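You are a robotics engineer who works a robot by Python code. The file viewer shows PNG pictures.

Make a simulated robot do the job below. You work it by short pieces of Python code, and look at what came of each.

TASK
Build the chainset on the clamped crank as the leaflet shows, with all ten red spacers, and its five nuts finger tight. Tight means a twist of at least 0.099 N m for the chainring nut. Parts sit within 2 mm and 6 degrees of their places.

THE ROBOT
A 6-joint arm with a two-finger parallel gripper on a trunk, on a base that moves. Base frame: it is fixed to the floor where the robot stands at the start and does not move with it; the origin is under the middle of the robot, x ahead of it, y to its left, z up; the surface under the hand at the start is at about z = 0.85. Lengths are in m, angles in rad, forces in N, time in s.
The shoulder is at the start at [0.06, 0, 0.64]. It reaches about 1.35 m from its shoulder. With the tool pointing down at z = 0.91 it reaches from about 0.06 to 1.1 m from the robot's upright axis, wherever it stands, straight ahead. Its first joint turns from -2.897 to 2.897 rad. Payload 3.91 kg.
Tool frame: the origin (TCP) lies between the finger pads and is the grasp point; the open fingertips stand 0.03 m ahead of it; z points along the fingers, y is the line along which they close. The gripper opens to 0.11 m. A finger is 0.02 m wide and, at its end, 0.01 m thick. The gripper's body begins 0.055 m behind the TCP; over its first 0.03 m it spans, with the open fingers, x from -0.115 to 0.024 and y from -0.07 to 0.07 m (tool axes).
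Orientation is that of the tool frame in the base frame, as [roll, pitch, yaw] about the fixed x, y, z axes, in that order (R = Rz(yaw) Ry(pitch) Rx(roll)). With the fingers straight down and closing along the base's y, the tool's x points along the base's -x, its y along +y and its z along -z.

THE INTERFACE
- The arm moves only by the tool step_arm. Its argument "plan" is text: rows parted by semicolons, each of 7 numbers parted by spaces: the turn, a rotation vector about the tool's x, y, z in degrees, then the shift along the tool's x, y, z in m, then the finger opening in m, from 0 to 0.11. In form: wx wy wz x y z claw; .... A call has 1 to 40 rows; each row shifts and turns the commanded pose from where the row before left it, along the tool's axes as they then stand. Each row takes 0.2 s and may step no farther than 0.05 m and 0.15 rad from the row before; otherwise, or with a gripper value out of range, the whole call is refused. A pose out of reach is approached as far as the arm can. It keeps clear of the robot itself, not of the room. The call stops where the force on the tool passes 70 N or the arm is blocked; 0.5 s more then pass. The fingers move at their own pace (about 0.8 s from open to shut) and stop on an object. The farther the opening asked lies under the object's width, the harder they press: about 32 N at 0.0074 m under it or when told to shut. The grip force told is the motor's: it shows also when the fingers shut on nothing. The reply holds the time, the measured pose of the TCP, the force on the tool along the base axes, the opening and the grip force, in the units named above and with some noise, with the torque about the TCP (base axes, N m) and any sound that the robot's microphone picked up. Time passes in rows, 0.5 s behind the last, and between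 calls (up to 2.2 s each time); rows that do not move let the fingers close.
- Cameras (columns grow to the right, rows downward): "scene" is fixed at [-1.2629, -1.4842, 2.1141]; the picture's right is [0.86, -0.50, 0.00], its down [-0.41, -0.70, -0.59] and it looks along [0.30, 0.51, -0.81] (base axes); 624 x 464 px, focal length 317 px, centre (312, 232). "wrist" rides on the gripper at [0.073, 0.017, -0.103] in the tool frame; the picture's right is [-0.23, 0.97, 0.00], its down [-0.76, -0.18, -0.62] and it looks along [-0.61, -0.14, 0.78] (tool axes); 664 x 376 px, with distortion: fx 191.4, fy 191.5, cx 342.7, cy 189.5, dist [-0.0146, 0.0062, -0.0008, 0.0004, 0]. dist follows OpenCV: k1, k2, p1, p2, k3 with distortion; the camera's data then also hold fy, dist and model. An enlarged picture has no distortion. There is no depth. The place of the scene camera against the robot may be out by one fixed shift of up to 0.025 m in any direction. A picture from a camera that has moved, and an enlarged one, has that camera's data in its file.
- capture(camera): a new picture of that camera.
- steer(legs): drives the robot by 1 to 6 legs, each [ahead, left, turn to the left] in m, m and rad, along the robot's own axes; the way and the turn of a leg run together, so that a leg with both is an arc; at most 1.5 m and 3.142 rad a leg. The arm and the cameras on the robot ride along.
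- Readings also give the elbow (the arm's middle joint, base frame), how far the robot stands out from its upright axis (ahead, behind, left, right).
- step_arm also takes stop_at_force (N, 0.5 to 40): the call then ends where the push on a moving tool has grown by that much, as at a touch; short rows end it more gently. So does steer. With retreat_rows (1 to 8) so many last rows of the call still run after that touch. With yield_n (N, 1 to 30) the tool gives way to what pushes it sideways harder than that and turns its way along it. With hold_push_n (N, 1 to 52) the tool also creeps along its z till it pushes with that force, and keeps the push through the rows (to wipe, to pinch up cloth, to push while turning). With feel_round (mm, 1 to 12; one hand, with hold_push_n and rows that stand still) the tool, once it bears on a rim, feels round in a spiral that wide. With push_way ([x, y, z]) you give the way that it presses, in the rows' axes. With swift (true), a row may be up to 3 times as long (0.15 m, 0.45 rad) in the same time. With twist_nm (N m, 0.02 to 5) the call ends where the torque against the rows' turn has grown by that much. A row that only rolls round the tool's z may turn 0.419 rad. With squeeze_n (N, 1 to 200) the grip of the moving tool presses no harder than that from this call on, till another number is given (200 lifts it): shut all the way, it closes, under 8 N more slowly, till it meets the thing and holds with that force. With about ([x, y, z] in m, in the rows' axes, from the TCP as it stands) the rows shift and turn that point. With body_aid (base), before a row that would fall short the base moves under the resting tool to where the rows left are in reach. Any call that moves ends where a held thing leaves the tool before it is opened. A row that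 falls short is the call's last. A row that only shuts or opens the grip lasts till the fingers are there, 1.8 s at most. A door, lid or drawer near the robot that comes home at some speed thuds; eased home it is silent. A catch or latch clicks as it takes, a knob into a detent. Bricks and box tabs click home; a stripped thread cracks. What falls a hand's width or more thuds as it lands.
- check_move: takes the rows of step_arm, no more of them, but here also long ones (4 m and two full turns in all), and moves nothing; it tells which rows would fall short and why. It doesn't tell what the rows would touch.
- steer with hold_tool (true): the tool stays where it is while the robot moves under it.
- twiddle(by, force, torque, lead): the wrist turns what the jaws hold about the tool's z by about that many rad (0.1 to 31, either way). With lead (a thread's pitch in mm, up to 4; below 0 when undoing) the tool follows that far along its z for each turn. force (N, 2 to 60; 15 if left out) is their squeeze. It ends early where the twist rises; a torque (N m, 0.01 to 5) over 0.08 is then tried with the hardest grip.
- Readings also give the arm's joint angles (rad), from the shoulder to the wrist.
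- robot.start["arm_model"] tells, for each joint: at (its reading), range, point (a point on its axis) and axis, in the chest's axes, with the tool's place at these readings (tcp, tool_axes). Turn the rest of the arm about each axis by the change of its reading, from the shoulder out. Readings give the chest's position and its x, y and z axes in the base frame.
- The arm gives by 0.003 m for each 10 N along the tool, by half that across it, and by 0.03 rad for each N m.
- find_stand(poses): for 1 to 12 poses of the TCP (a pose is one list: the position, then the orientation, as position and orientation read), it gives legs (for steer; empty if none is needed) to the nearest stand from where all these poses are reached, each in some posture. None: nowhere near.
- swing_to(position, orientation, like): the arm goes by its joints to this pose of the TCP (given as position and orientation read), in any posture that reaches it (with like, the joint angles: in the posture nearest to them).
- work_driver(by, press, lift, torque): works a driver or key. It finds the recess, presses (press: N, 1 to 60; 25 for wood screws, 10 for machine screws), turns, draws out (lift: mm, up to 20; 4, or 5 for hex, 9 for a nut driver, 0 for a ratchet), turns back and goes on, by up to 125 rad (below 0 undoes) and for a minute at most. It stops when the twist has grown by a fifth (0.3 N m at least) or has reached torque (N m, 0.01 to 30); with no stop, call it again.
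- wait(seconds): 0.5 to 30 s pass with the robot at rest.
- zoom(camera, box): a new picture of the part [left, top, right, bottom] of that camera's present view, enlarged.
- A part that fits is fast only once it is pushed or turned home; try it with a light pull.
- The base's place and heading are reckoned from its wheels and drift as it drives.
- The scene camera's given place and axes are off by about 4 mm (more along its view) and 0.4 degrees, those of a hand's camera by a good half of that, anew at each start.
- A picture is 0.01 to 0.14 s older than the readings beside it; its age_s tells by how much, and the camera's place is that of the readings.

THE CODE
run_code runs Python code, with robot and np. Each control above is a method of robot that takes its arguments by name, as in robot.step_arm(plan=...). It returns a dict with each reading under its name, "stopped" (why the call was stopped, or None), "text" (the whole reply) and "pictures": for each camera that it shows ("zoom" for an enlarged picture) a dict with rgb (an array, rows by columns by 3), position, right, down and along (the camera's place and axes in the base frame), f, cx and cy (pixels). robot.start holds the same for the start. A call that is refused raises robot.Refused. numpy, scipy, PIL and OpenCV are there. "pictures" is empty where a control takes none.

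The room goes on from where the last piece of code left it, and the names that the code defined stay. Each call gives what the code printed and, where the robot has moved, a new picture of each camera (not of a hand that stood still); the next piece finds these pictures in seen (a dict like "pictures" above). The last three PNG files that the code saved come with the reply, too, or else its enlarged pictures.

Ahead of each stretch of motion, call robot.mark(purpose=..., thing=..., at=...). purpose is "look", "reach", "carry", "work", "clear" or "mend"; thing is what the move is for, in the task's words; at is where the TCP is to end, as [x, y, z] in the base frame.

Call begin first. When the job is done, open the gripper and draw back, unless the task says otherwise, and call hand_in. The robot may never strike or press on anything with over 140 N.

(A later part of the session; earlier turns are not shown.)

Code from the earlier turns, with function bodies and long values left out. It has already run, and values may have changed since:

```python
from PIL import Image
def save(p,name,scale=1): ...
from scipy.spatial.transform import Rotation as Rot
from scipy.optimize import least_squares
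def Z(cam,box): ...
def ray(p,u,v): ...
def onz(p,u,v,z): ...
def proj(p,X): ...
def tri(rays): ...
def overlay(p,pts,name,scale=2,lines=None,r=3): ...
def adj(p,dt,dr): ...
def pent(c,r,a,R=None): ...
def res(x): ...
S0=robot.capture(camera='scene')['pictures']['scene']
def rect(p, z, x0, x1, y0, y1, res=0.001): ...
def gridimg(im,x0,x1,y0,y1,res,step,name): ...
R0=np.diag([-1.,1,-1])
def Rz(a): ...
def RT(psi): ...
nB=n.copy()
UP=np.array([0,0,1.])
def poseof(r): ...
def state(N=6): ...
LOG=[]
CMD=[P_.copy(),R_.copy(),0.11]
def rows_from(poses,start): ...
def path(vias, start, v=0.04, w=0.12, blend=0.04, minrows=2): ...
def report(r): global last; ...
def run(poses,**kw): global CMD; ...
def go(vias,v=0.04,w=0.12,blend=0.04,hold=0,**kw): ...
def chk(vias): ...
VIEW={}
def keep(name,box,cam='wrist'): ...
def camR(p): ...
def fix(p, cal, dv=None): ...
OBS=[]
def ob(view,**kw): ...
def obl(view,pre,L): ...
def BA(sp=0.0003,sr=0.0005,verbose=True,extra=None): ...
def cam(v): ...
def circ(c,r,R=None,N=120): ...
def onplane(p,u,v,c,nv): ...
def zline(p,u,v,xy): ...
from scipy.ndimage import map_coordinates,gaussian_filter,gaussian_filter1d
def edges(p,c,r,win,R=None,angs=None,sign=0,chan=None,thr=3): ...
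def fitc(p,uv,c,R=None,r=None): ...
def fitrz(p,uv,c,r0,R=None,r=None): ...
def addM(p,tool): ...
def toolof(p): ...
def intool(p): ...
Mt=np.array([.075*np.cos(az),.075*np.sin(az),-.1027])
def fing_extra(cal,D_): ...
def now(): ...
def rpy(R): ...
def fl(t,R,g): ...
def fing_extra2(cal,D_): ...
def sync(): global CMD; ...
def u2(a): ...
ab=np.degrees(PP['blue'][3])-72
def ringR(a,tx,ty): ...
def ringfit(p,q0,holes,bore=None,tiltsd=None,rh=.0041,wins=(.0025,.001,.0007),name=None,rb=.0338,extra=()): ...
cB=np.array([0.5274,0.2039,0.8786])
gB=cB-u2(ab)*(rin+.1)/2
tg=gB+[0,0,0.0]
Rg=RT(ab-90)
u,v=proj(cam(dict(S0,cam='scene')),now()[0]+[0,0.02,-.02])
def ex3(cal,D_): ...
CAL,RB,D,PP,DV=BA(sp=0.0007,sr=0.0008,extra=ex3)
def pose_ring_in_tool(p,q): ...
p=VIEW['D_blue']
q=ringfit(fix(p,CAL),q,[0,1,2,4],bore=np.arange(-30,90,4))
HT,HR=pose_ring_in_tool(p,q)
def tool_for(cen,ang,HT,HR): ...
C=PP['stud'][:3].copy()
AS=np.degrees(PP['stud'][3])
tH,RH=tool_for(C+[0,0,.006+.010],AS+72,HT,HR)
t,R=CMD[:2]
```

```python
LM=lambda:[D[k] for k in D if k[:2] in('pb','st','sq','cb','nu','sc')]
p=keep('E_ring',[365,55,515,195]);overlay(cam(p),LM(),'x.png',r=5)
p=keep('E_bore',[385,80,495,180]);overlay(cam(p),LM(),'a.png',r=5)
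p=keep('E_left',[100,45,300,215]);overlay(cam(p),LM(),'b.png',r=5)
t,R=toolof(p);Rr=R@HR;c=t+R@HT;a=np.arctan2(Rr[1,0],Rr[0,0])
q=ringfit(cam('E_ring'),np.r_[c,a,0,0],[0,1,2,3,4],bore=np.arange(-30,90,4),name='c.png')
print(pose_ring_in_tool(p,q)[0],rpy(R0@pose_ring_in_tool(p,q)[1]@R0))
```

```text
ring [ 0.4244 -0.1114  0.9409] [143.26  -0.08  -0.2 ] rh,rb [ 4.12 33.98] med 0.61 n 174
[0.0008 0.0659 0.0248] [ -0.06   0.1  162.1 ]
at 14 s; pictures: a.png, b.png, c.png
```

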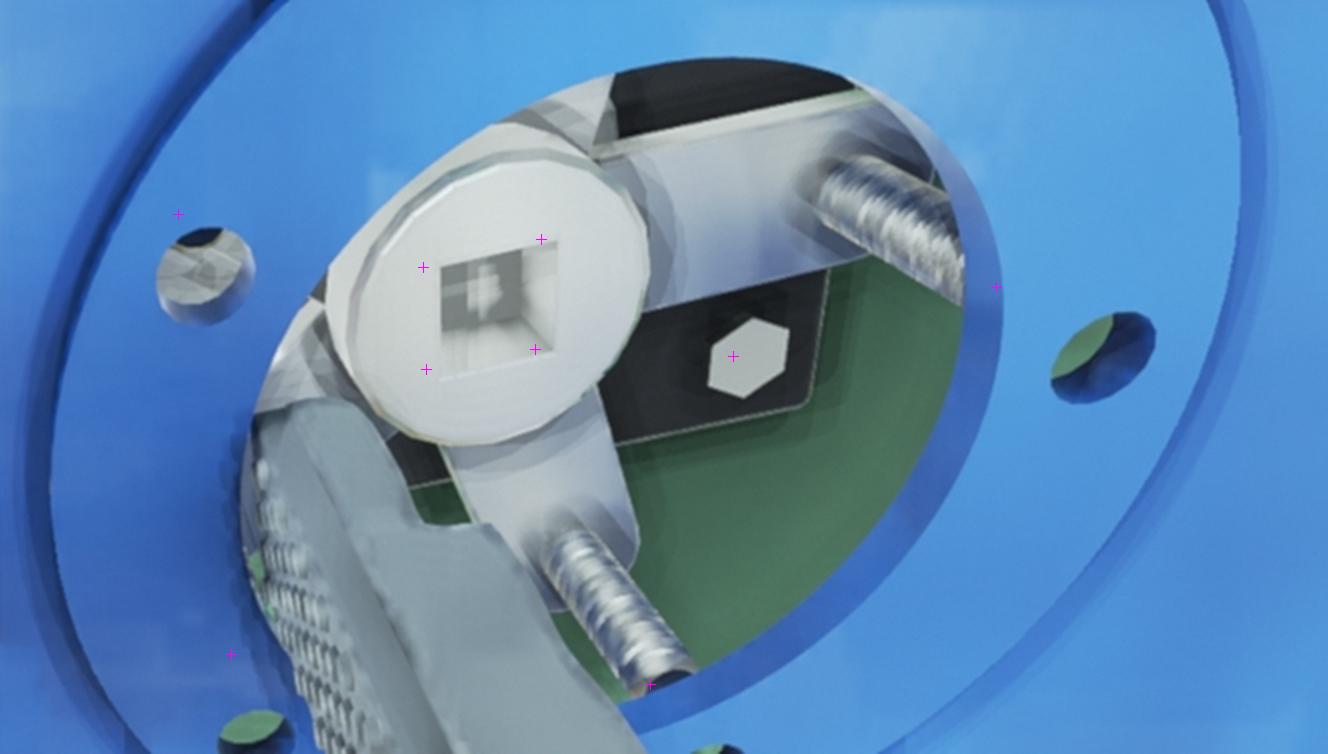

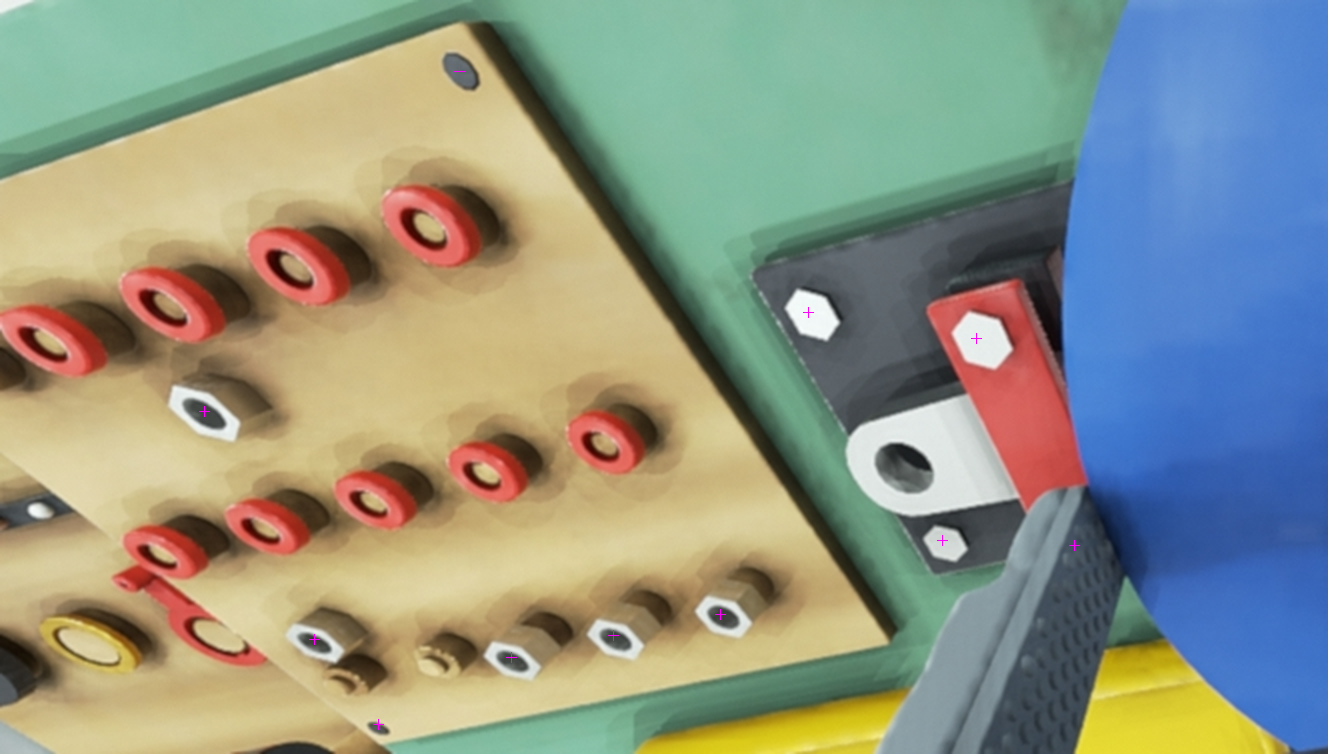

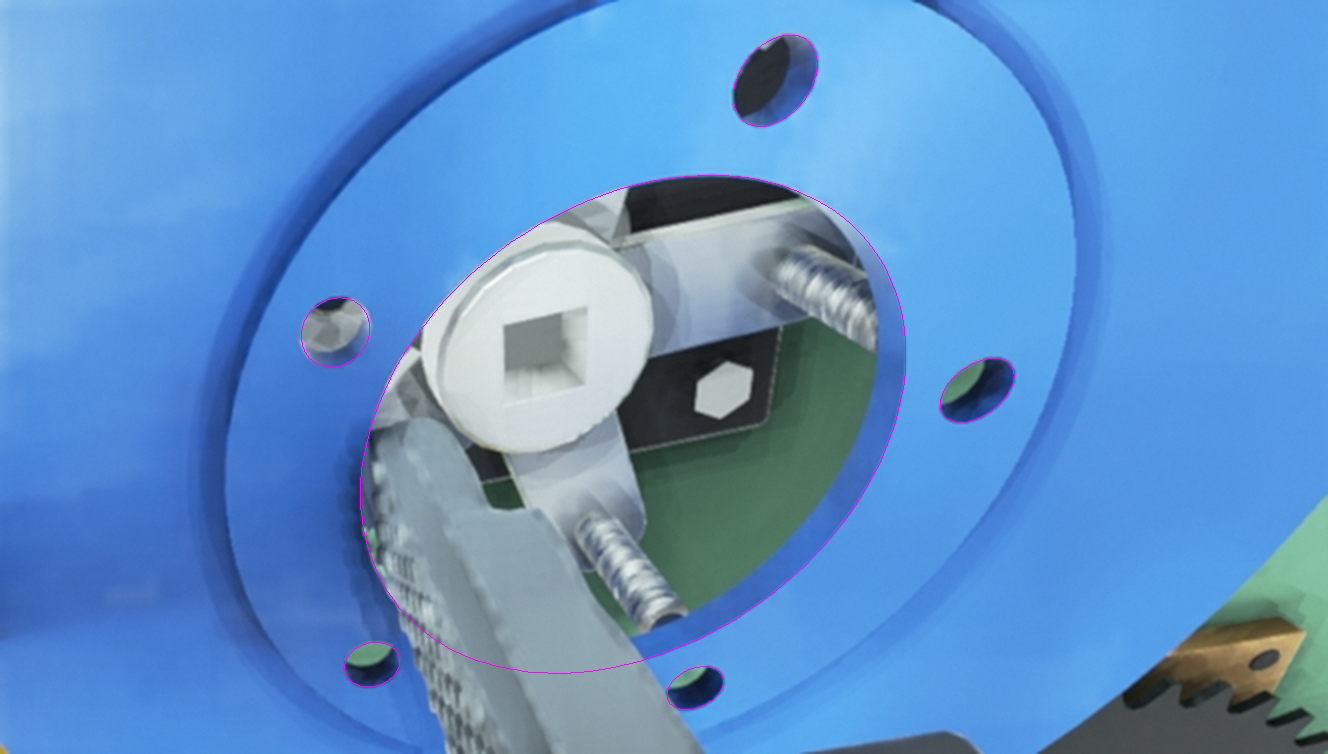

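```python
obl('E_bore','sq',[(558,240),(440,267),(441,381),(554,351)]);ob('E_bore',pb0=(748,357));ob('E_ring',scrA=(1265,659))
ob('E_left',pb2=(812,314),pb3=(945,543),cb0=(982,339),scrE=(461,71),scrD=(378,727));obl('E_left','nut',[(722,617),(615,638),(513,660),(314,642),(204,413)])
def blob(p,c,rmin,rmax,N=48,frac=0.45):
    # first strong edge going outward, in the level plane through c
    img=gaussian_filter(np.asarray(p['rgb']).astype(float),(0.6,0.6,0));rs=np.linspace(rmin,rmax,81);out=[]
    for a in np.arange(N)*2*np.pi/N:
        P=c+np.outer(rs,[np.cos(a),np.sin(a),0]);uv=proj(p,P)
        if uv.min()<1 or uv[:,0].max()>img.shape[1]-1 or uv[:,1].max()>img.shape[0]-1:continue
        pr=np.stack([map_coordinates(img[...,k],[uv[:,1]-.5,uv[:,0]-.5],order=1) for k in range(3)],1)
        st=np.linalg.norm(uv[-1]-uv[0])/80;g=np.linalg.norm(gaussian_filter1d(pr,max(1,.5/st),axis=0,order=1),axis=1)/st
        pk=[i for i in range(1,80) if g[i]>=g[i-1] and g[i]>g[i+1] and g[i]>max(5,frac*g.max())]
        if not pk:continue
        i=pk[0];dd=.5*(g[i-1]-g[i+1])/(g[i-1]-2*g[i]+g[i+1]);out.append(P[i]+(P[i+1]-P[i])*dd)
    return np.array(out)
def fitshape(Q,c,hexa=False,r=None):
    q=(Q-c)[:,:2];r0=np.median(np.linalg.norm(q,axis=1))
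    def f(x):
        d=q-x[:2];rr=x[2] if r is None else r
        if not hexa:return np.linalg.norm(d,axis=1)-rr
        return np.max([d@[np.cos(x[3]+k*np.pi/3),np.sin(x[3]+k*np.pi/3)] for k in range(6)],0)-rr
    best=min([least_squares(f,[0,0,r0,a],loss='cauchy',f_scale=.0001,x_scale=[1e-3,1e-3,1e-3,.1]) for a in((0,.35,.7) if hexa else(0,))],key=lambda s:s.cost)
    return c+[best.x[0],best.x[1],0],(best.x[2] if r is None else r),np.degrees(best.x[3])%60,np.median(np.abs(best.fun))
SH={'pb':(.003,.007,True),'cb':(.0035,.0075,True),'nu':(.0025,.005,False),'sc':(.0015,.0045,False),'st':(.002,.0038,False)}
def refine(p,k,uv,z):
    a,b,h=SH[k[:2]];c=onz(p,*uv,z)
    for it in range(2):
        Q=blob(p,c,a,b,frac=.25 if k[:2] in('st','pb','cb') else .45)
        if len(Q)<20:return None
        c,r,ang,med=fitshape(Q,c,h)
    return proj(p,c),r,med,c
OBS0=list(OBS)
for i,(v,k,uv) in enumerate(OBS0):
    if k[:2] in SH and VIEW[v]['cam']=='wrist':
        o=refine(cam(v),k,uv,D[k][2])
        if o is None:print('none',v,k);continue
        ok=o[2]<.00012 and np.linalg.norm(o[0]-uv)<2.5
        if ok:OBS[i]=(v,k,o[0])
        print(v,k,(2*(o[0]-uv)).round(1),round(o[1]*1000,2),round(o[2]*1000,2),'' if ok else 'REJ',end=' | ')
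print()
CAL,RB,D,PP,DV=BA(sp=0.0008,sr=0.0008,extra=ex3)
```

```text
B_fing scrA [1.2 0.1] 2.79 0.1  | B_fing pb1 [-0.7  1.5] 5.4 0.04  | B_fing pb0 [-0.2  1.2] 5.51 0.04  | A_crank stud0 [ 0.8 -1.4] 3.01 0.02  | A_crank stud2 [-0.2  0.1] 3.0 0.01  | A_crank stud3 [1.2 1. ] 3.03 0.03  | A_crank stud4 [ 0.8 -1.6] 3.01 0.02  | B_crank stud0 [1.2 2.8] 3.04 0.03  | B_crank stud1 [0.2 0.6] 3.05 0.02  | B_crank stud2 [-0.1  0.1] 3.02 0.04  | B_crank stud3 [-1.2  3.5] 3.02 0.03  | A_crank pb0 [-0.  1.] 5.34 0.02  | B_crank pb0 [-0.1  1.5] 5.39 0.02  | B_crank pb1 [0.5 0.9] 5.34 0.02  | A_plate pb2 [0.7 1.5] 5.35 0.03  | A_plate pb3 [0.3 0.7] 5.4 0.03  | A_plate cb0 [1.9 1.7] 5.32 0.02  | A_plate cb1 [0.3 1.1] 5.35 0.02  | B_board cb0 [-0.1  2.2] 5.42 0.07  | B_board cb1 [-0.4  1.4] 5.34 0.08  | A_board nut0 [1.1 0.9] 4.04 0.04  | A_board nut1 [0.4 1.2] 4.04 0.04  | A_board nut2 [0.2 2.6] 4.0 0.04  | A_board nut3 [0.  0.9] 3.99 0.05  | A_board nut4 [0.5 1.3] 4.12 0.05  | B_board nut0 [1.1 1.5] 3.91 0.07  | B_board nut1 [1.7 3.5] 3.92 0.13 REJ | B_board nut2 [1.  1.6] 3.94 0.05  | B_board nut3 [-0.   1.3] 3.82 0.11  | A_silver scrA [ 1.2 -1.3] 3.22 0.04  | A_silver scrB [0. 1.] 3.14 0.04  | A_black scrA [ 0.7 -1.1] 3.25 0.04  | A_black scrB [-0.   0.6] 3.19 0.04  | A_gold scrC [0.1 0.2] 3.15 0.06  | W1 scrC [0.1 0.9] 3.15 0.03  | W1 scrB [0.3 1.3] 3.09 0.04  | W2 scrB [0.4 0.6] 3.13 0.04  | A_board scrD [0.8 0.9] 3.07 0.04  | B_board scrD [ 0.2 -0. ] 3.2 0.09  | B_board scrE [0.8 0.9] 3.28 0.05  | C_crank stud0 [-2.   2.1] 2.95 0.06  | C_crank stud1 [-6.1  1.4] 2.92 0.08 REJ | C_crank stud3 [0.3 1.4] 3.09 0.1  | C_crank stud4 [-1.6  1.5] 2.9 0.1  | C_crank pb1 [1.1 1. ] 5.44 0.06  | C_crank pb0 [0.2 0.4] 5.45 0.07  | C_crank cb1 [-1.6  2.7] 5.4 0.18 REJ | D_crank stud0 [0.2 0.6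] 3.02 0.25 REJ | D_crank stud3 [1.1 0.1] 3.45 0.07  | D_crank stud4 [-1.2  1.1] 3.23 0.12  | D_crank pb1 [-0.5  1.6] 5.47 0.08  | D_crank pb0 [0.3 0.8] 5.5 0.06  | E_bore pb0 [0.3 1.6] 5.36 0.02  | E_ring scrA [-0.3  1.2] 3.26 0.05  | E_left pb2 [0.5 1.3] 5.44 0.04  | E_left pb3 [0.5 0.9] 5.48 0.05  | E_left cb0 [0.3 2.1] 5.42 0.02  | E_left scrE [0.5 0.8] 3.29 0.03  | E_left scrD [0.7 1.4] 3.1 0.06  | E_left nut0 [1.7 0.4] 4.05 0.07  | E_left nut1 [1. 2.] 4.01 0.08  | E_left nut2 [-0.3  1.8] 4.01 0.05  | E_left nut3 [1.1 1.4] 3.98 0.1  | E_left nut4 [0.4 1.2] 4.1 0.08  | 
cost 82.43531709623798 n 384 cal [ 0.6429  1.3072  2.3984  1.159   0.7758 -2.2315 -2.4466  0.4949 -8.3562 -1.7187  3.7704  4.7748] 
sd [0.2847 0.3209 0.7396 1.4983 1.4568 1.2683 3.0621 3.2015 3.7011 1.2236 1.6832 1.5284 0.0195] R 0.042995079566134076
[[-0.5044 -1.1122 -1.2285  0.0564  0.0627 -0.2332]
 [-0.3182  0.2313  0.142  -0.6934 -0.3888  1.0679]
 [ 0.0695  0.0803 -0.2149 -0.2037  0.4215 -0.0718]
 [ 0.0751  0.1142 -0.5394  1.2339 -0.0361  0.2531]
 [ 0.2604  0.7063  1.8816 -0.4162  0.0652 -0.2837]
 [ 0.1638  0.2603  0.496   0.3325  0.0536 -0.6662]]
  big A_crank sq2 [0.3886 5.5425]
  big B_board nut1 [0.6749 3.7152]
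  big C_crank stud1 [-5.063  -1.0141]
  big E_bore sq2 [ 0.4246 -5.4114]
gold [ 0.6005 -0.1966  0.8742] [143.3709   0.0047   0.0379]
black [ 0.6529 -0.0428  0.8744] [139.8701  -0.0172   0.022 ]
silv [0.767  0.1309 0.873 ] [141.0192  -7.1074   5.4513]
blue [0.5274 0.204  0.878 ] [141.2376  -0.0167  -0.0085]
stud [ 0.4239 -0.111   0.9241] [71.4743  0.0079 -0.0692]
at 14 s; pictures: none, as the robot has not moved
```

```python
OBS[:]=[(v,k,uv+(np.array([.25,.55]) if (any(uv is o[2] for o in OBS0)) else 0)) for v,k,uv in OBS if k!='sq2' and (v,k) not in[('C_crank','stud1'),('B_board','nut1')]]
CAL,RB,D,PP,DV=BA(sp=0.0008,sr=0.0008,extra=ex3)
C=PP['stud'][:3].copy();AS=np.degrees(PP['stud'][3])
q=ringfit(cam('E_ring'),q,[0,1,2,3,4],bore=np.arange(-30,90,4))
print('offset mm',(q[:3]-C)*1000,'deg',np.degrees(q[3])-72-AS)
ls=[]
for k in(0,4):
    S=D['stud%d'%k];o=cam('E_bore')['position'];v=(S-o)[:2];v/=np.linalg.norm(v);s=np.array([-v[1],v[0],0])*.004
    ls+=[[S+s,S+s-[0,0,.035]],[S-s,S-s-[0,0,.035]],circ(S,.003),circ(S-[0,0,.035],.004)]
ls.append(circ(C-[0,0,.0225],.016))
overlay(cam('E_bore'),LM(),'a.png',lines=ls,r=5)
```

```text
cost 44.321555103065634 n 374 cal [  0.589    1.1877   2.8204   0.7346   1.1359  -2.3683  -2.3301   0.6812 -11.6817  -1.6801   2.2747   5.2305] 
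sd [0.2831 0.3188 0.7309 1.4988 1.4544 1.2666 3.0489 3.1871 3.6787 1.2238 1.6692 1.5257 0.0193] R 0.04299759544465899
[[-0.3547 -1.1216 -1.092   0.2569  0.0855 -0.2764]
 [-0.2957  0.3538  0.1829 -0.777  -0.4254  1.1601]
 [ 0.1214  0.0216 -0.3141 -0.3499  0.5988 -0.2443]
 [ 0.1087 -0.0867 -0.6061  1.173  -0.1122  0.243 ]
 [ 0.1842  0.6219  1.9291 -0.37    0.0025 -0.1742]
 [ 0.1083  0.2435  0.4496  0.3038  0.0065 -0.5749]]
gold [ 0.601  -0.1966  0.8741] [143.4032   0.0045   0.0276]
black [ 0.6534 -0.0428  0.8744] [139.906   -0.0172   0.0123]
silv [0.7673 0.131  0.873 ] [141.0336  -7.1275   5.3881]
blue [0.5277 0.2036 0.8778] [141.2645  -0.0347  -0.0161]
stud [ 0.4242 -0.111   0.9238] [71.5026  0.0416 -0.0055]
   ring [ 0.4244 -0.1128  0.9391] [143.23  -0.06  -0.15] rh,rb [ 4.12 33.98] med 0.61 n 174
offset mm [ 0.2119 -1.7565 15.2315] deg -0.2753631181182783
at 14 s; pictures: a.png
```

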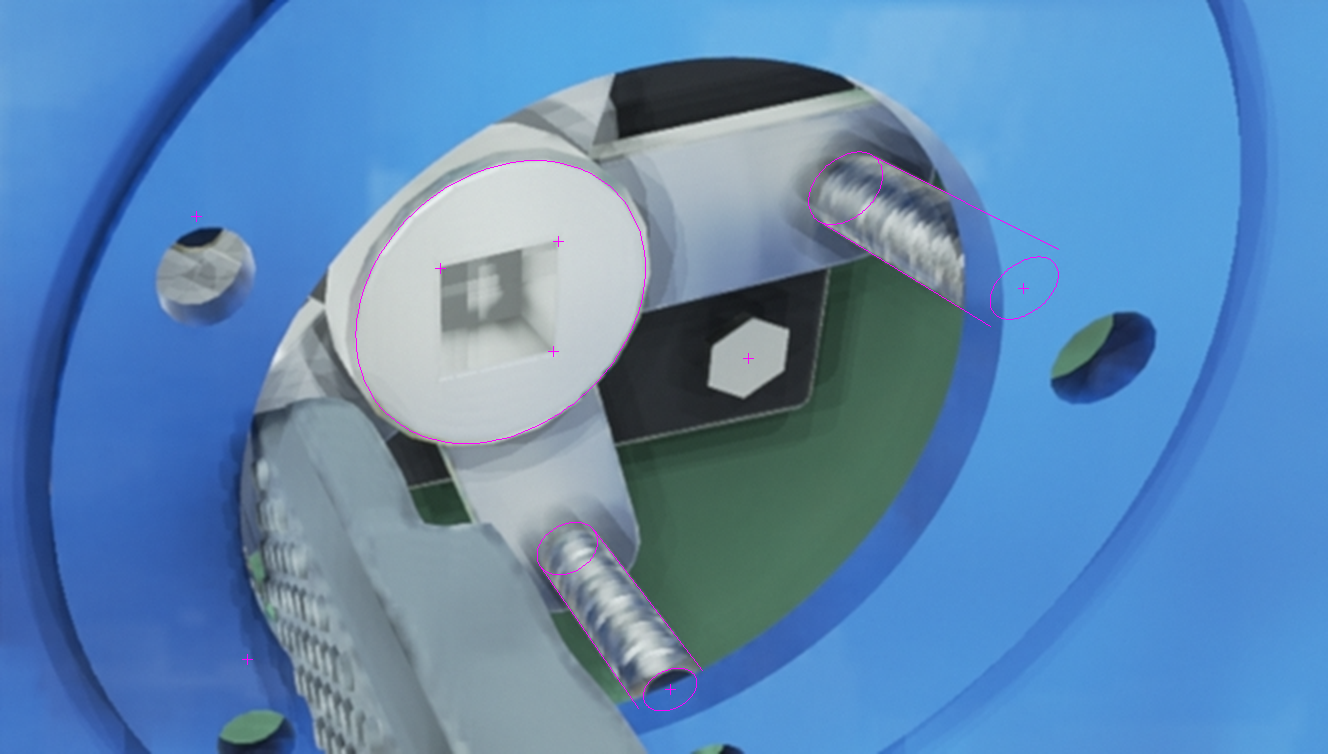

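```python
RAD={'pb':.00538,'cb':.00538,'nu':.00403,'sc':.0032,'st':.00302}
def rawuv(p,X):
    Xc=(np.asarray(X)-p['position'])@camR(p)
    if Xc[2]<.02:return np.array([-99,-99.])
    x,y=Xc[:2]/Xc[2];r2=x*x+y*y;k=1-0.0146*r2+0.0062*r2*r2
    return np.array([342.7+191.4*x*k,189.5+191.5*y*k])
def zoomat(p0,X,w=110):
    u,v=rawuv(p0,X);h=w*376/664
    if not(4<u<660 and 4<v<372):return None
    l=np.clip(u-w/2,0,664-w);t=np.clip(v-h/2,0,376-h)
    p=Z('wrist',[l,t,l+w,t+h]);p['cam']='wrist';return p
def locate(names,store=None,verbose=True):
    global TRUE,DVN
    p0=robot.capture(camera='wrist')['pictures']['wrist'];p0['cam']='wrist'
    Zs={k:zoomat(p0,D[k]) for k in names};Zs={k:p for k,p in Zs.items() if p is not None}
    dv=np.zeros(6)
    for it in range(2):
        M=[]
        for k,p in Zs.items():
            c=fix(p,CAL,dv);o=refine(c,k,proj(c,D[k]),D[k][2])
            if o is not None and o[2]<.0001 and abs(o[1]-RAD[k[:2]])<.00022 and np.linalg.norm(o[3]-D[k])<.004:M.append((k,p,o[0]))
        f=lambda x:np.concatenate([(proj(fix(p,CAL,x),D[k])-uv)/0.7 for k,p,uv in M]+[x[:3]/.0009,x[3:]/.001])
        s=least_squares(f,dv,x_scale=1e-3,loss='soft_l1',f_scale=1.5);dv=s.x
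    DVN=dv;t,R=toolof(p0);dR=Rot.from_rotvec(dv[3:]).as_matrix()
    TRUE=(p0['position']+dv[:3]-dR@R@Mt,dR@R)
    if verbose:print('   loc',[k for k,_,_ in M],'rms px',(np.sqrt(np.mean(s.fun[:-6]**2))*.7).round(2) if M else None,'dv',(dv*1000).round(2),'true',TRUE[0],rpy(TRUE[1]))
    if store:
        for k,p,uv in M:VIEW[store+k]=p;OBS.append((store+k,k,uv))
    CMD[0],CMD[1]=TRUE[0].copy(),TRUE[1].copy()
    return p0
FIX=['pb0','pb1','pb2','pb3','cb0','cb1','scrA','scrB','scrC','scrD','scrE']
NUTS=['nut%d'%i for i in range(5)];STUDS=['stud%d'%i for i in range(5)]
def held_ring(holes=(0,1,2,3,4),name=None,bore=np.arange(-30,90,4),box=[355,45,535,200]):
    global HT,HR
    p=Z('wrist',box);p['cam']='wrist';t,R=TRUE;Rr=R@HR
    zz=Rr[:,2];rv=np.cross(UP,zz);Rt=Rot.from_rotvec(rv).as_matrix().T@Rr
    q=ringfit(fix(p,CAL,DVN),np.r_[t+R@HT,np.arctan2(Rt[1,0],Rt[0,0]),rv[:2]],holes,bore=bore,name=name,wins=(.0015,.001,.0007))
    HT,HR=R.T@(q[:3]-t),R.T@ringR(*q[3:])
    da=(np.degrees(q[3])-AS+36)%72-36
    print('   in hand',HT,'off mm',((q[:3]-C)*1000).round(2),'deg',round(da,2));return q,da
locate(FIX+NUTS);q,da=held_ring()
tg,Rg=tool_for(C+[0,0,.009],AS+72,HT,HR)
r=go([(tg,Rg,0)],v=.004,hold=3)
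locate(FIX+NUTS);q,da=held_ring(name='a.png')
```

```text
loc ['pb0', 'pb2', 'pb3', 'cb0', 'scrA', 'scrB', 'scrD', 'scrE'] rms px 0.19 dv [-0.3  -1.1  -1.11  0.28  0.14 -0.32] true [ 0.4035 -0.1751  0.9646] [ -0.03  -0.08 -18.86]
   ring [ 0.4244 -0.1127  0.9391] [143.23  -0.04  -0.15] rh,rb [ 4.1  33.97] med 0.6 n 173
   in hand [0.0004 0.0658 0.0255] off mm [ 0.25 -1.72 15.23] deg -0.27
t 16.0 p [ 0.405  -0.1708  0.9596] rpy [ -0.03   0.   -18.31] F [-0.3, 0.2, -0.5] T [-0.03, 0.05, 0.0] gap 0.0675 grip 32.0 stop None
   > mean force: [-0.29, 0.12, -0.78]
   > joints allow a turn about the tool's z of: [3.142, -2.793]
   meas-cmd mm [1.42 2.67 1.21] deg [-0.02 -0.07  0.28]
   loc ['pb0', 'pb2', 'pb3', 'cb0', 'scrA', 'scrB', 'scrD', 'scrE', 'nut1', 'nut2'] rms px 0.35 dv [-1.29 -0.59  0.9  -1.02  0.31 -0.01] true [ 0.4034 -0.1722  0.9592] [ -0.14   0.   -18.34]
   ring [ 0.4237 -0.1097  0.9335] [143.74  -0.12  -0.05] rh,rb [ 4.12 33.94] med 0.52 n 177
   in hand [0.0004 0.0658 0.0256] off mm [-0.41  1.28  9.68] deg 0.24
at 16 s; pictures: scene, wrist, a.png
```

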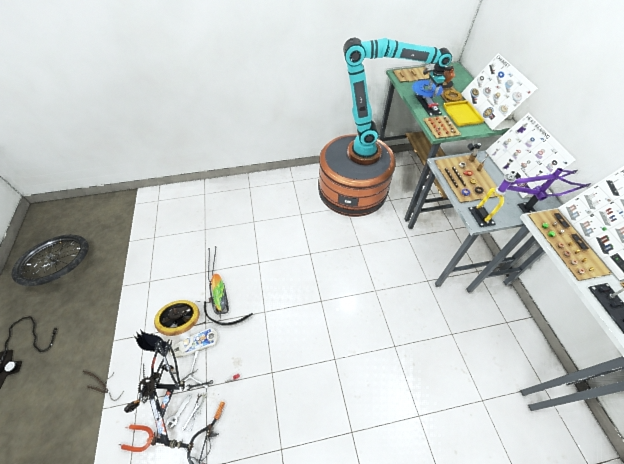

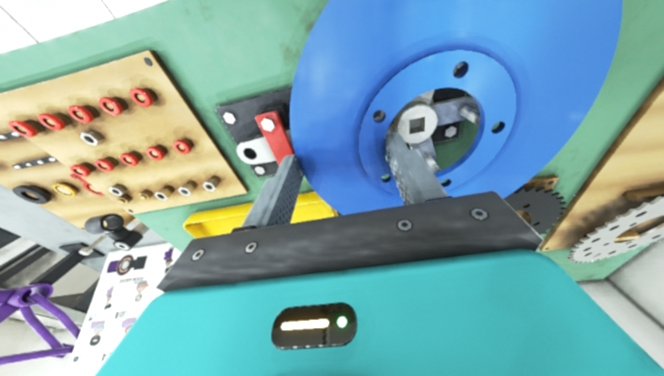

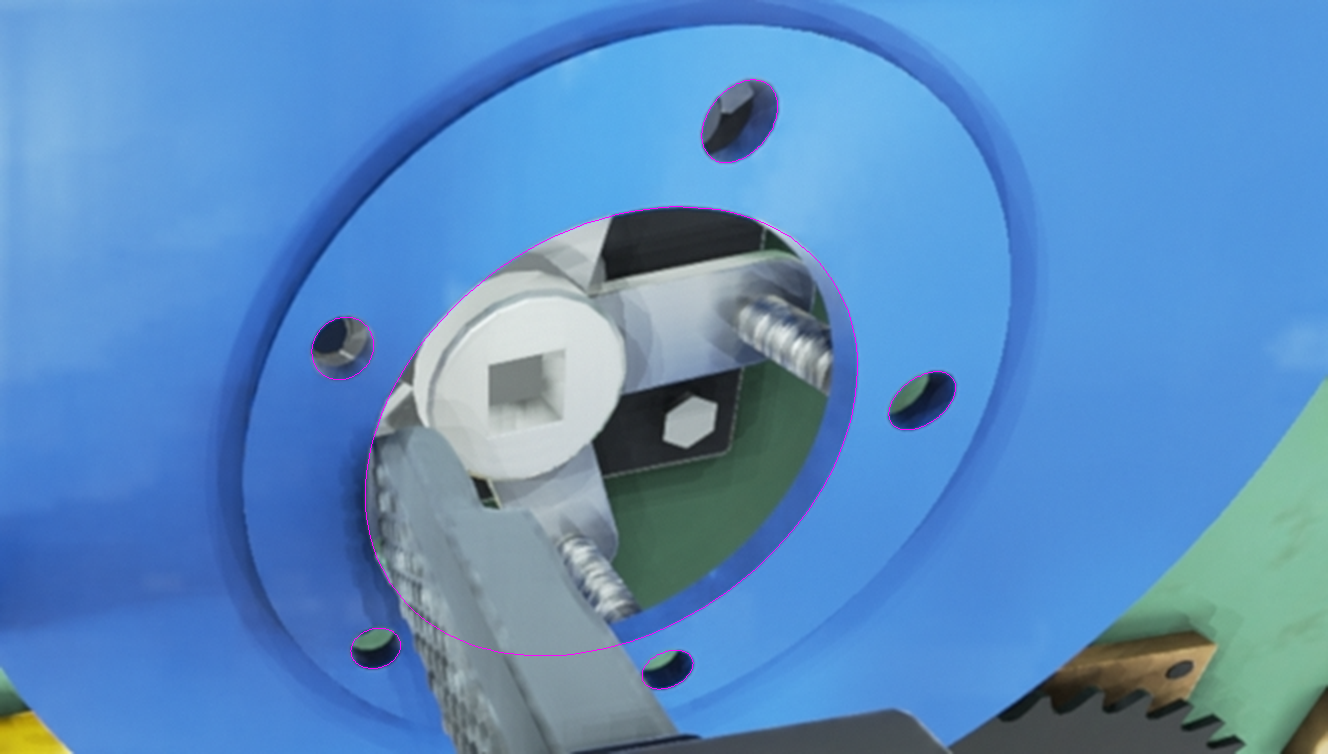

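```python
for l in LOG[-3:]:print(l['joint angles'],l['chest position'],l['chest axes'][2])
r=robot.wait(seconds=1.0);report(r);print(r['joint angles'],r['chest position'])
locate(FIX+NUTS);q,da=held_ring()
```

```text
[-0.307, -0.195, 0.0, 2.073, 0.0, 1.262, 0.668] [0.0617, 0.0003, 0.6397] [0.002, 0.0003, 1.0]
[0.469, -0.356, 0.0, 2.086, 0.0, 1.408, -0.141] [0.0612, 0.0, 0.6397] [0.0013, -0.0002, 1.0]
[0.463, -0.358, 0.0, 2.096, -0.002, 1.401, -0.143] [0.0612, 0.0, 0.6397] [0.0013, -0.0002, 1.0]
t 17.0 p [ 0.405  -0.1709  0.9596] rpy [ -0.03   0.   -18.31] F [1.0, -0.6, -1.6] T [-0.04, -0.02, -0.04] gap 0.0675 grip 31.8 stop None
   > mean force: [0.15, -0.12, -0.89]
[0.463, -0.356, 0.0, 2.096, -0.002, 1.401, -0.143] [0.0612, 0.0, 0.6397]
   loc ['pb0', 'pb2', 'pb3', 'cb0', 'scrA', 'scrB', 'scrD', 'scrE', 'nut2'] rms px 0.33 dv [-1.32 -0.65  0.9  -0.93  0.17 -0.03] true [ 0.4034 -0.1723  0.9592] [ -0.14  -0.01 -18.35]
   ring [ 0.4238 -0.1098  0.9335] [143.74  -0.13  -0.06] rh,rb [ 4.12 33.96] med 0.55 n 177
   in hand [0.0004 0.0658 0.0256] off mm [-0.41  1.23  9.69] deg 0.24
at 17 s; pictures: scene, wrist, 130_zoom.png, 131_zoom.png, 132_zoom.png
```

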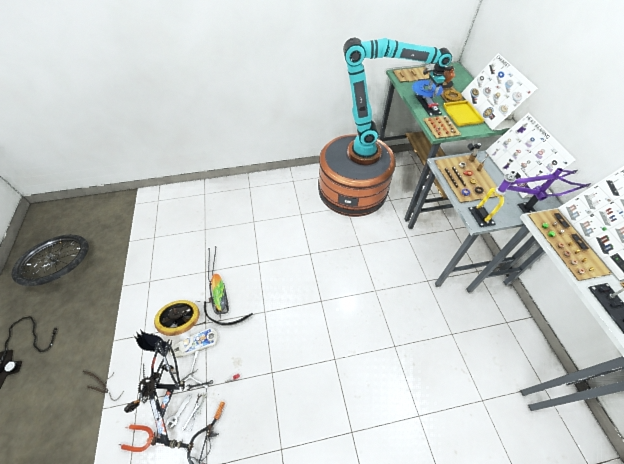

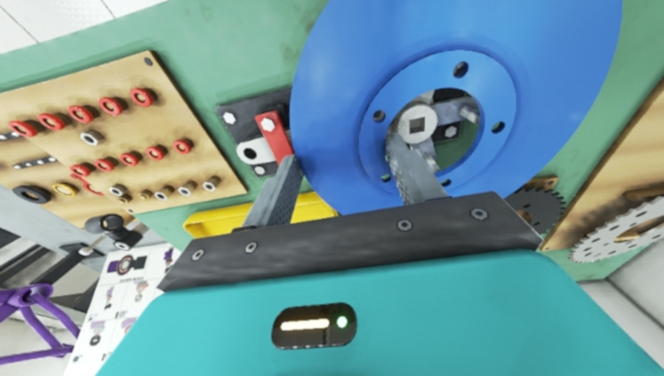

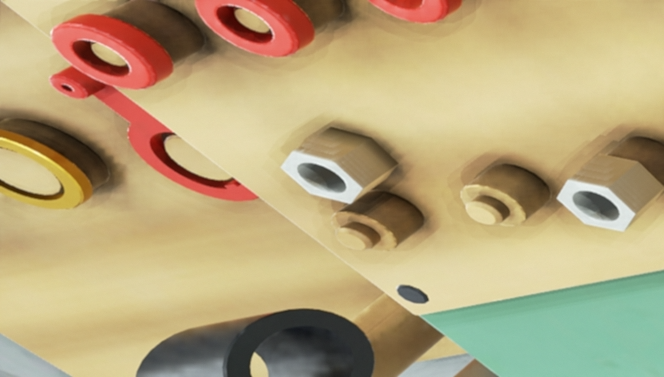

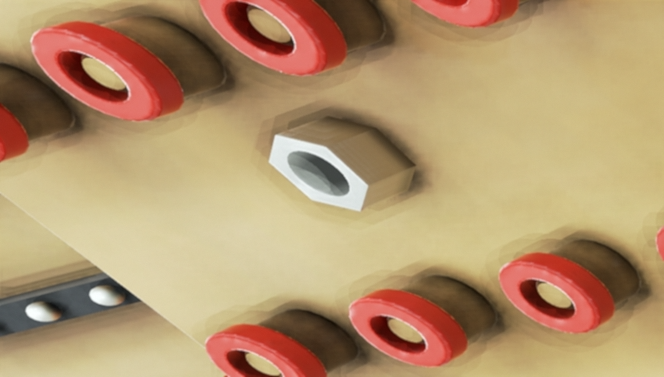

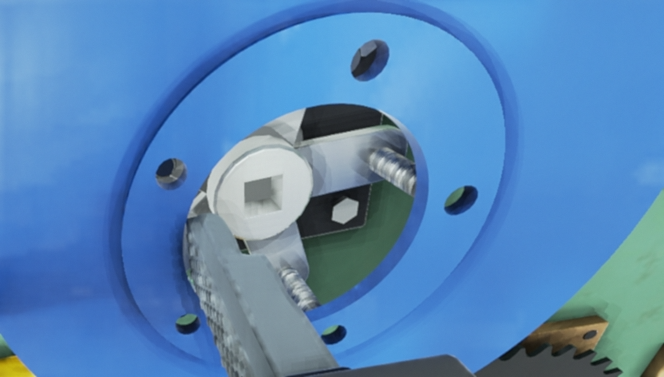

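```python
def blank():
    Image.new('RGB',(8,8)).save('z.png')
tg,Rg=tool_for(C+[-.0002,.0006,.0077],AS+72+.12,HT,HR);print('cmd',(tg-CMD[0])*1000,rpy(Rg))
t0=CMD[0].copy()
r=go([(tg,Rg,0)],v=.004,hold=2);print(r['joint angles'])
locate(FIX+NUTS);print('did',(TRUE[0]-t0)*1000);q,da=held_ring(name='a.png')
```

```text
cmd [ 0.107  -0.6456 -2.1118] [ -0.03   0.09 -18.46]
t 18.1 p [ 0.405  -0.1723  0.9578] rpy [ -0.03   0.   -18.31] F [0.4, -0.6, -1.2] T [-0.06, 0.03, 0.02] gap 0.0675 grip 31.7 stop None
   > mean force: [0.3, -0.23, -0.93]
   > joints allow a turn about the tool's z of: [3.142, -2.793]
   meas-cmd mm [1.48 0.64 0.67] deg [-0.03 -0.09  0.15]
[0.463, -0.354, 0.0, 2.1, -0.002, 1.396, -0.143]
   loc ['pb0', 'pb2', 'pb3', 'cb0', 'scrA', 'scrB', 'scrD', 'scrE', 'nut1', 'nut2'] rms px 0.39 dv [ 0.09  0.01 -0.23  1.16 -0.12  2.07] true [ 0.4043 -0.1725  0.9569] [ -0.15  -0.01 -18.35]
did [ 0.9093 -0.1744 -2.3111]
   ring [ 0.4246 -0.11    0.9312] [143.73  -0.16  -0.07] rh,rb [ 4.12 33.93] med 0.46 n 177
   in hand [0.0004 0.0658 0.0256] off mm [0.49 1.04 7.38] deg 0.22
at 18 s; pictures: scene, wrist, a.png
```

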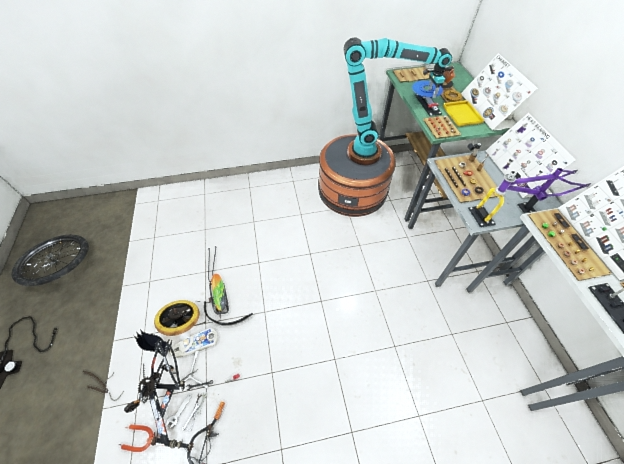

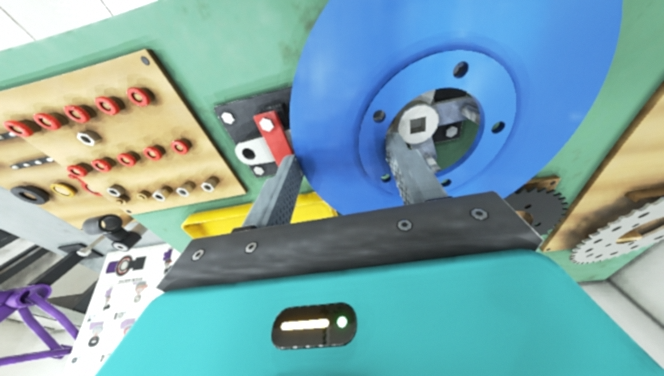

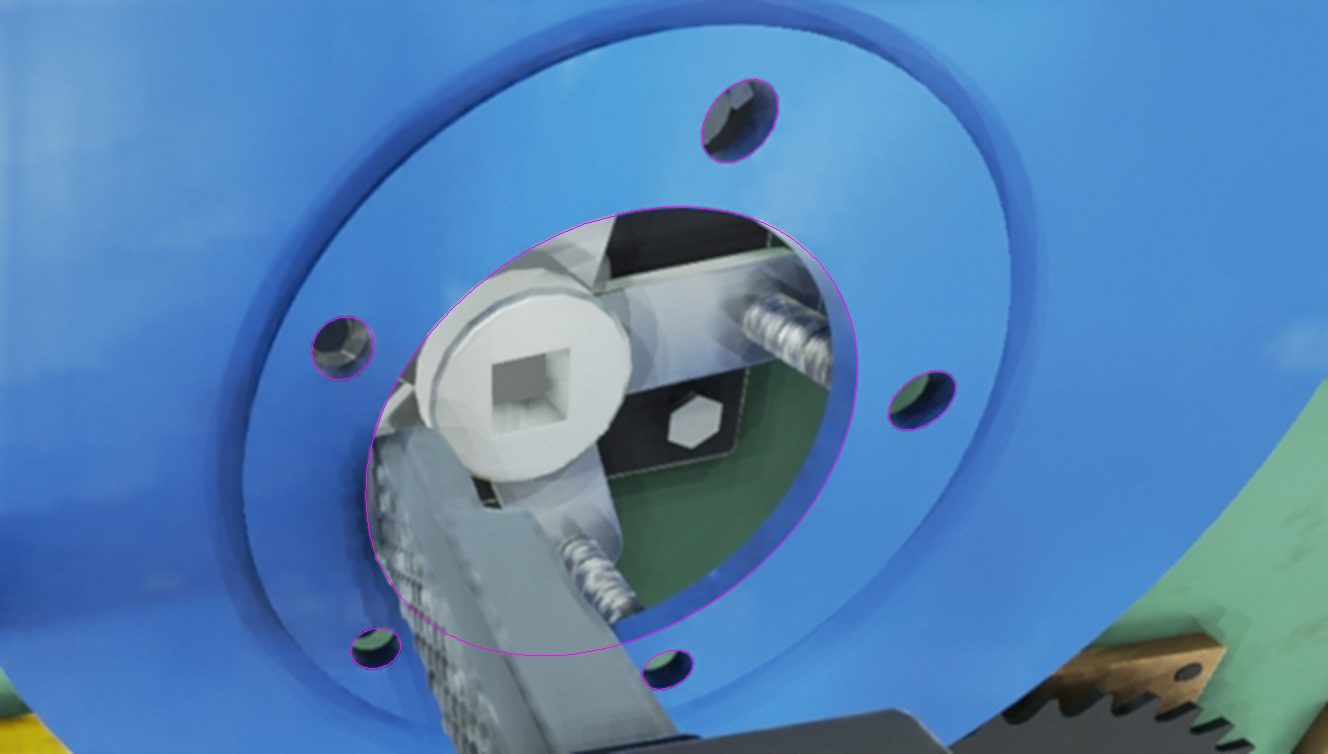

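```python
t,R=CMD[0].copy(),CMD[1].copy()
tg,Rg=tool_for(C+[.0002,.0001,.0074],AS+72+.05,HT,HR);print('cmd',(tg-CMD[0])*1000)
ps=[(tg,Rg,0),(tg,Rg,0)]+[(tg-[0,0,z],Rg,0) for z in(.001,.002,.003,.0045,.006,.008,.010)]+[(tg-[0,0,.010],Rg,0)]*2
r=run(ps,stop_at_force=8);print(r['joint angles'])
locate(FIX+NUTS);q,da=held_ring(name='a.png')
```

```text
cmd [-0.444  -0.9434 -0.1222]
t 20.5 p [ 0.4048 -0.1736  0.9476] rpy [  0.38   0.52 -18.77] F [0.0, -0.7, -0.8] T [-0.08, 0.03, 0.01] gap 0.0675 grip 31.8 stop None
   > mean force: [0.2, 0.23, -0.97]
   > joints allow a turn about the tool's z of: [3.142, -2.793]
   meas-cmd mm [ 0.92 -0.19  0.79] deg [ 0.51  0.26 -0.25]
[0.469, -0.351, 0.0, 2.114, 0.005, 1.386, -0.141]
   loc ['pb0', 'pb2', 'pb3', 'cb0', 'scrA', 'scrB', 'scrD', 'scrE', 'nut2'] rms px 0.3 dv [ 1.02 -0.36 -0.76 -0.59  0.51  0.06] true [ 0.4032 -0.1734  0.9473] [  0.33   0.44 -18.84]
   ring [ 0.424  -0.1108  0.9217] [143.3    1.24   0.77] rh,rb [ 4.24 33.92] med 1.05 n 112
   in hand [0.0004 0.0658 0.0259] off mm [-0.19  0.17 -2.1 ] deg -0.2
at 21 s; pictures: scene, wrist, a.png
```

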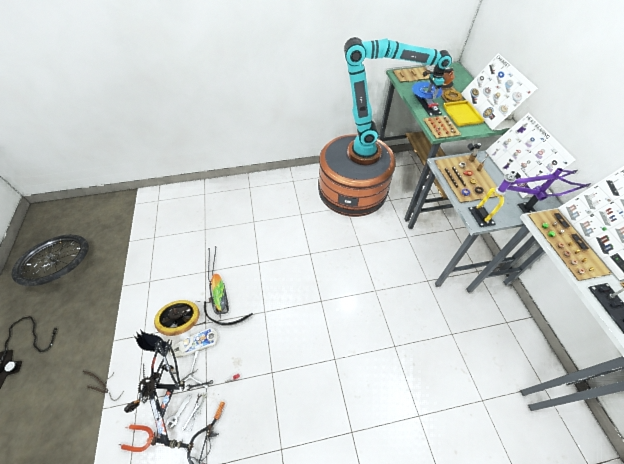

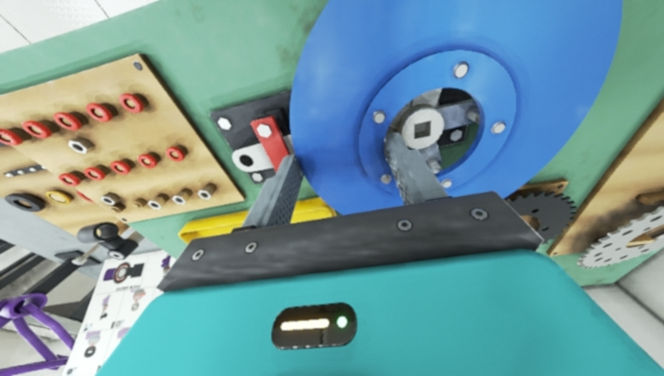

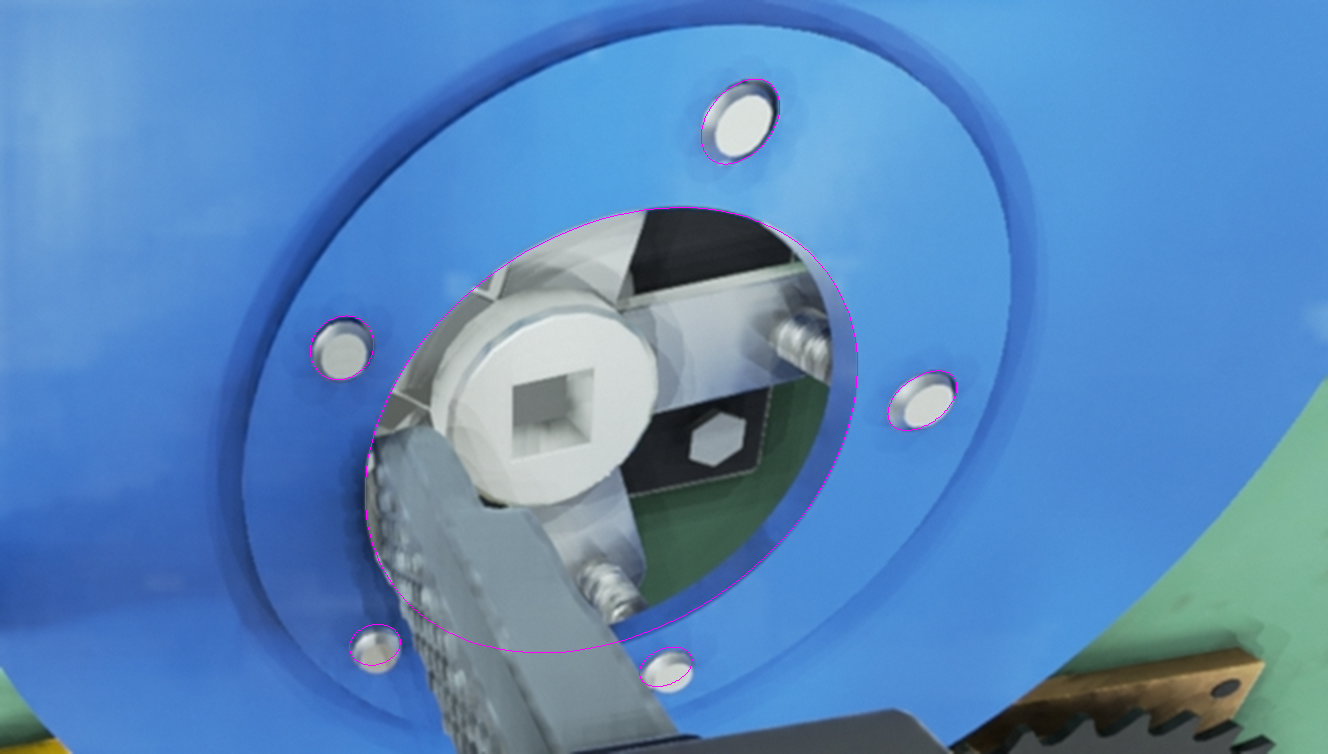

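```python
t,R=CMD[0].copy(),CMD[1].copy();Rg=Rot.from_rotvec(np.radians([-.25,-.3,.1])).as_matrix()@R
zs=[.002,.006,.011,.016,.020,.023,.025,.0262,.027,.0277,.0283]
ps=[(t-[0,0,z],Rg,0) for z in zs]+[(t-[0,0,zs[-1]],Rg,0)]*2
r=run(ps,stop_at_force=6);print(r['joint angles'])
locate(FIX+NUTS+STUDS)
p=keep('F',[330,45,560,200]);q=ringfit(fix(p,CAL,DVN),np.r_[C-[0,0,.029],np.radians(AS+72),0,0],[],bore=np.arange(-30,110,3),tiltsd=.002,name='a.png')
```

```text
t 23.6 p [ 0.4054 -0.1721  0.9207] rpy [  0.09   0.06 -18.77] F [0.3, -0.5, -0.1] T [-0.04, 0.06, -0.02] gap 0.0675 grip 31.9 stop stopped in row 13: the force on the tool changed by as much as was asked; the commanded pose now lies on the row's line, as far along as the tool got
   > mean force: [0.48, 0.62, 4.82]
   > joints allow a turn about the tool's z of: [3.142, -2.793]
   > stopped in row 13: the force on the tool changed by as much as was asked; the commanded pose now lies on the row's line, as far along as the tool got
   meas-cmd mm [0. 0. 0.] deg [0. 0. 0.]
[0.466, -0.346, 0.0, 2.161, 0.002, 1.328, -0.14]
   loc ['pb0', 'pb2', 'pb3', 'cb0', 'scrA', 'scrE', 'nut0', 'nut2', 'stud0', 'stud1', 'stud2', 'stud3'] rms px 0.38 dv [ 0.04 -0.54 -0.05 -0.26 -0.96 -0.42] true [ 0.4036 -0.1734  0.9204] [  0.11   0.02 -18.82]
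   ring [ 0.3432 -0.1347  1.0207] [861.29  -0.     0.  ] rh,rb [ 4.1 33.8] med 0.0 n 4
at 24 s; pictures: scene, wrist, a.png
```

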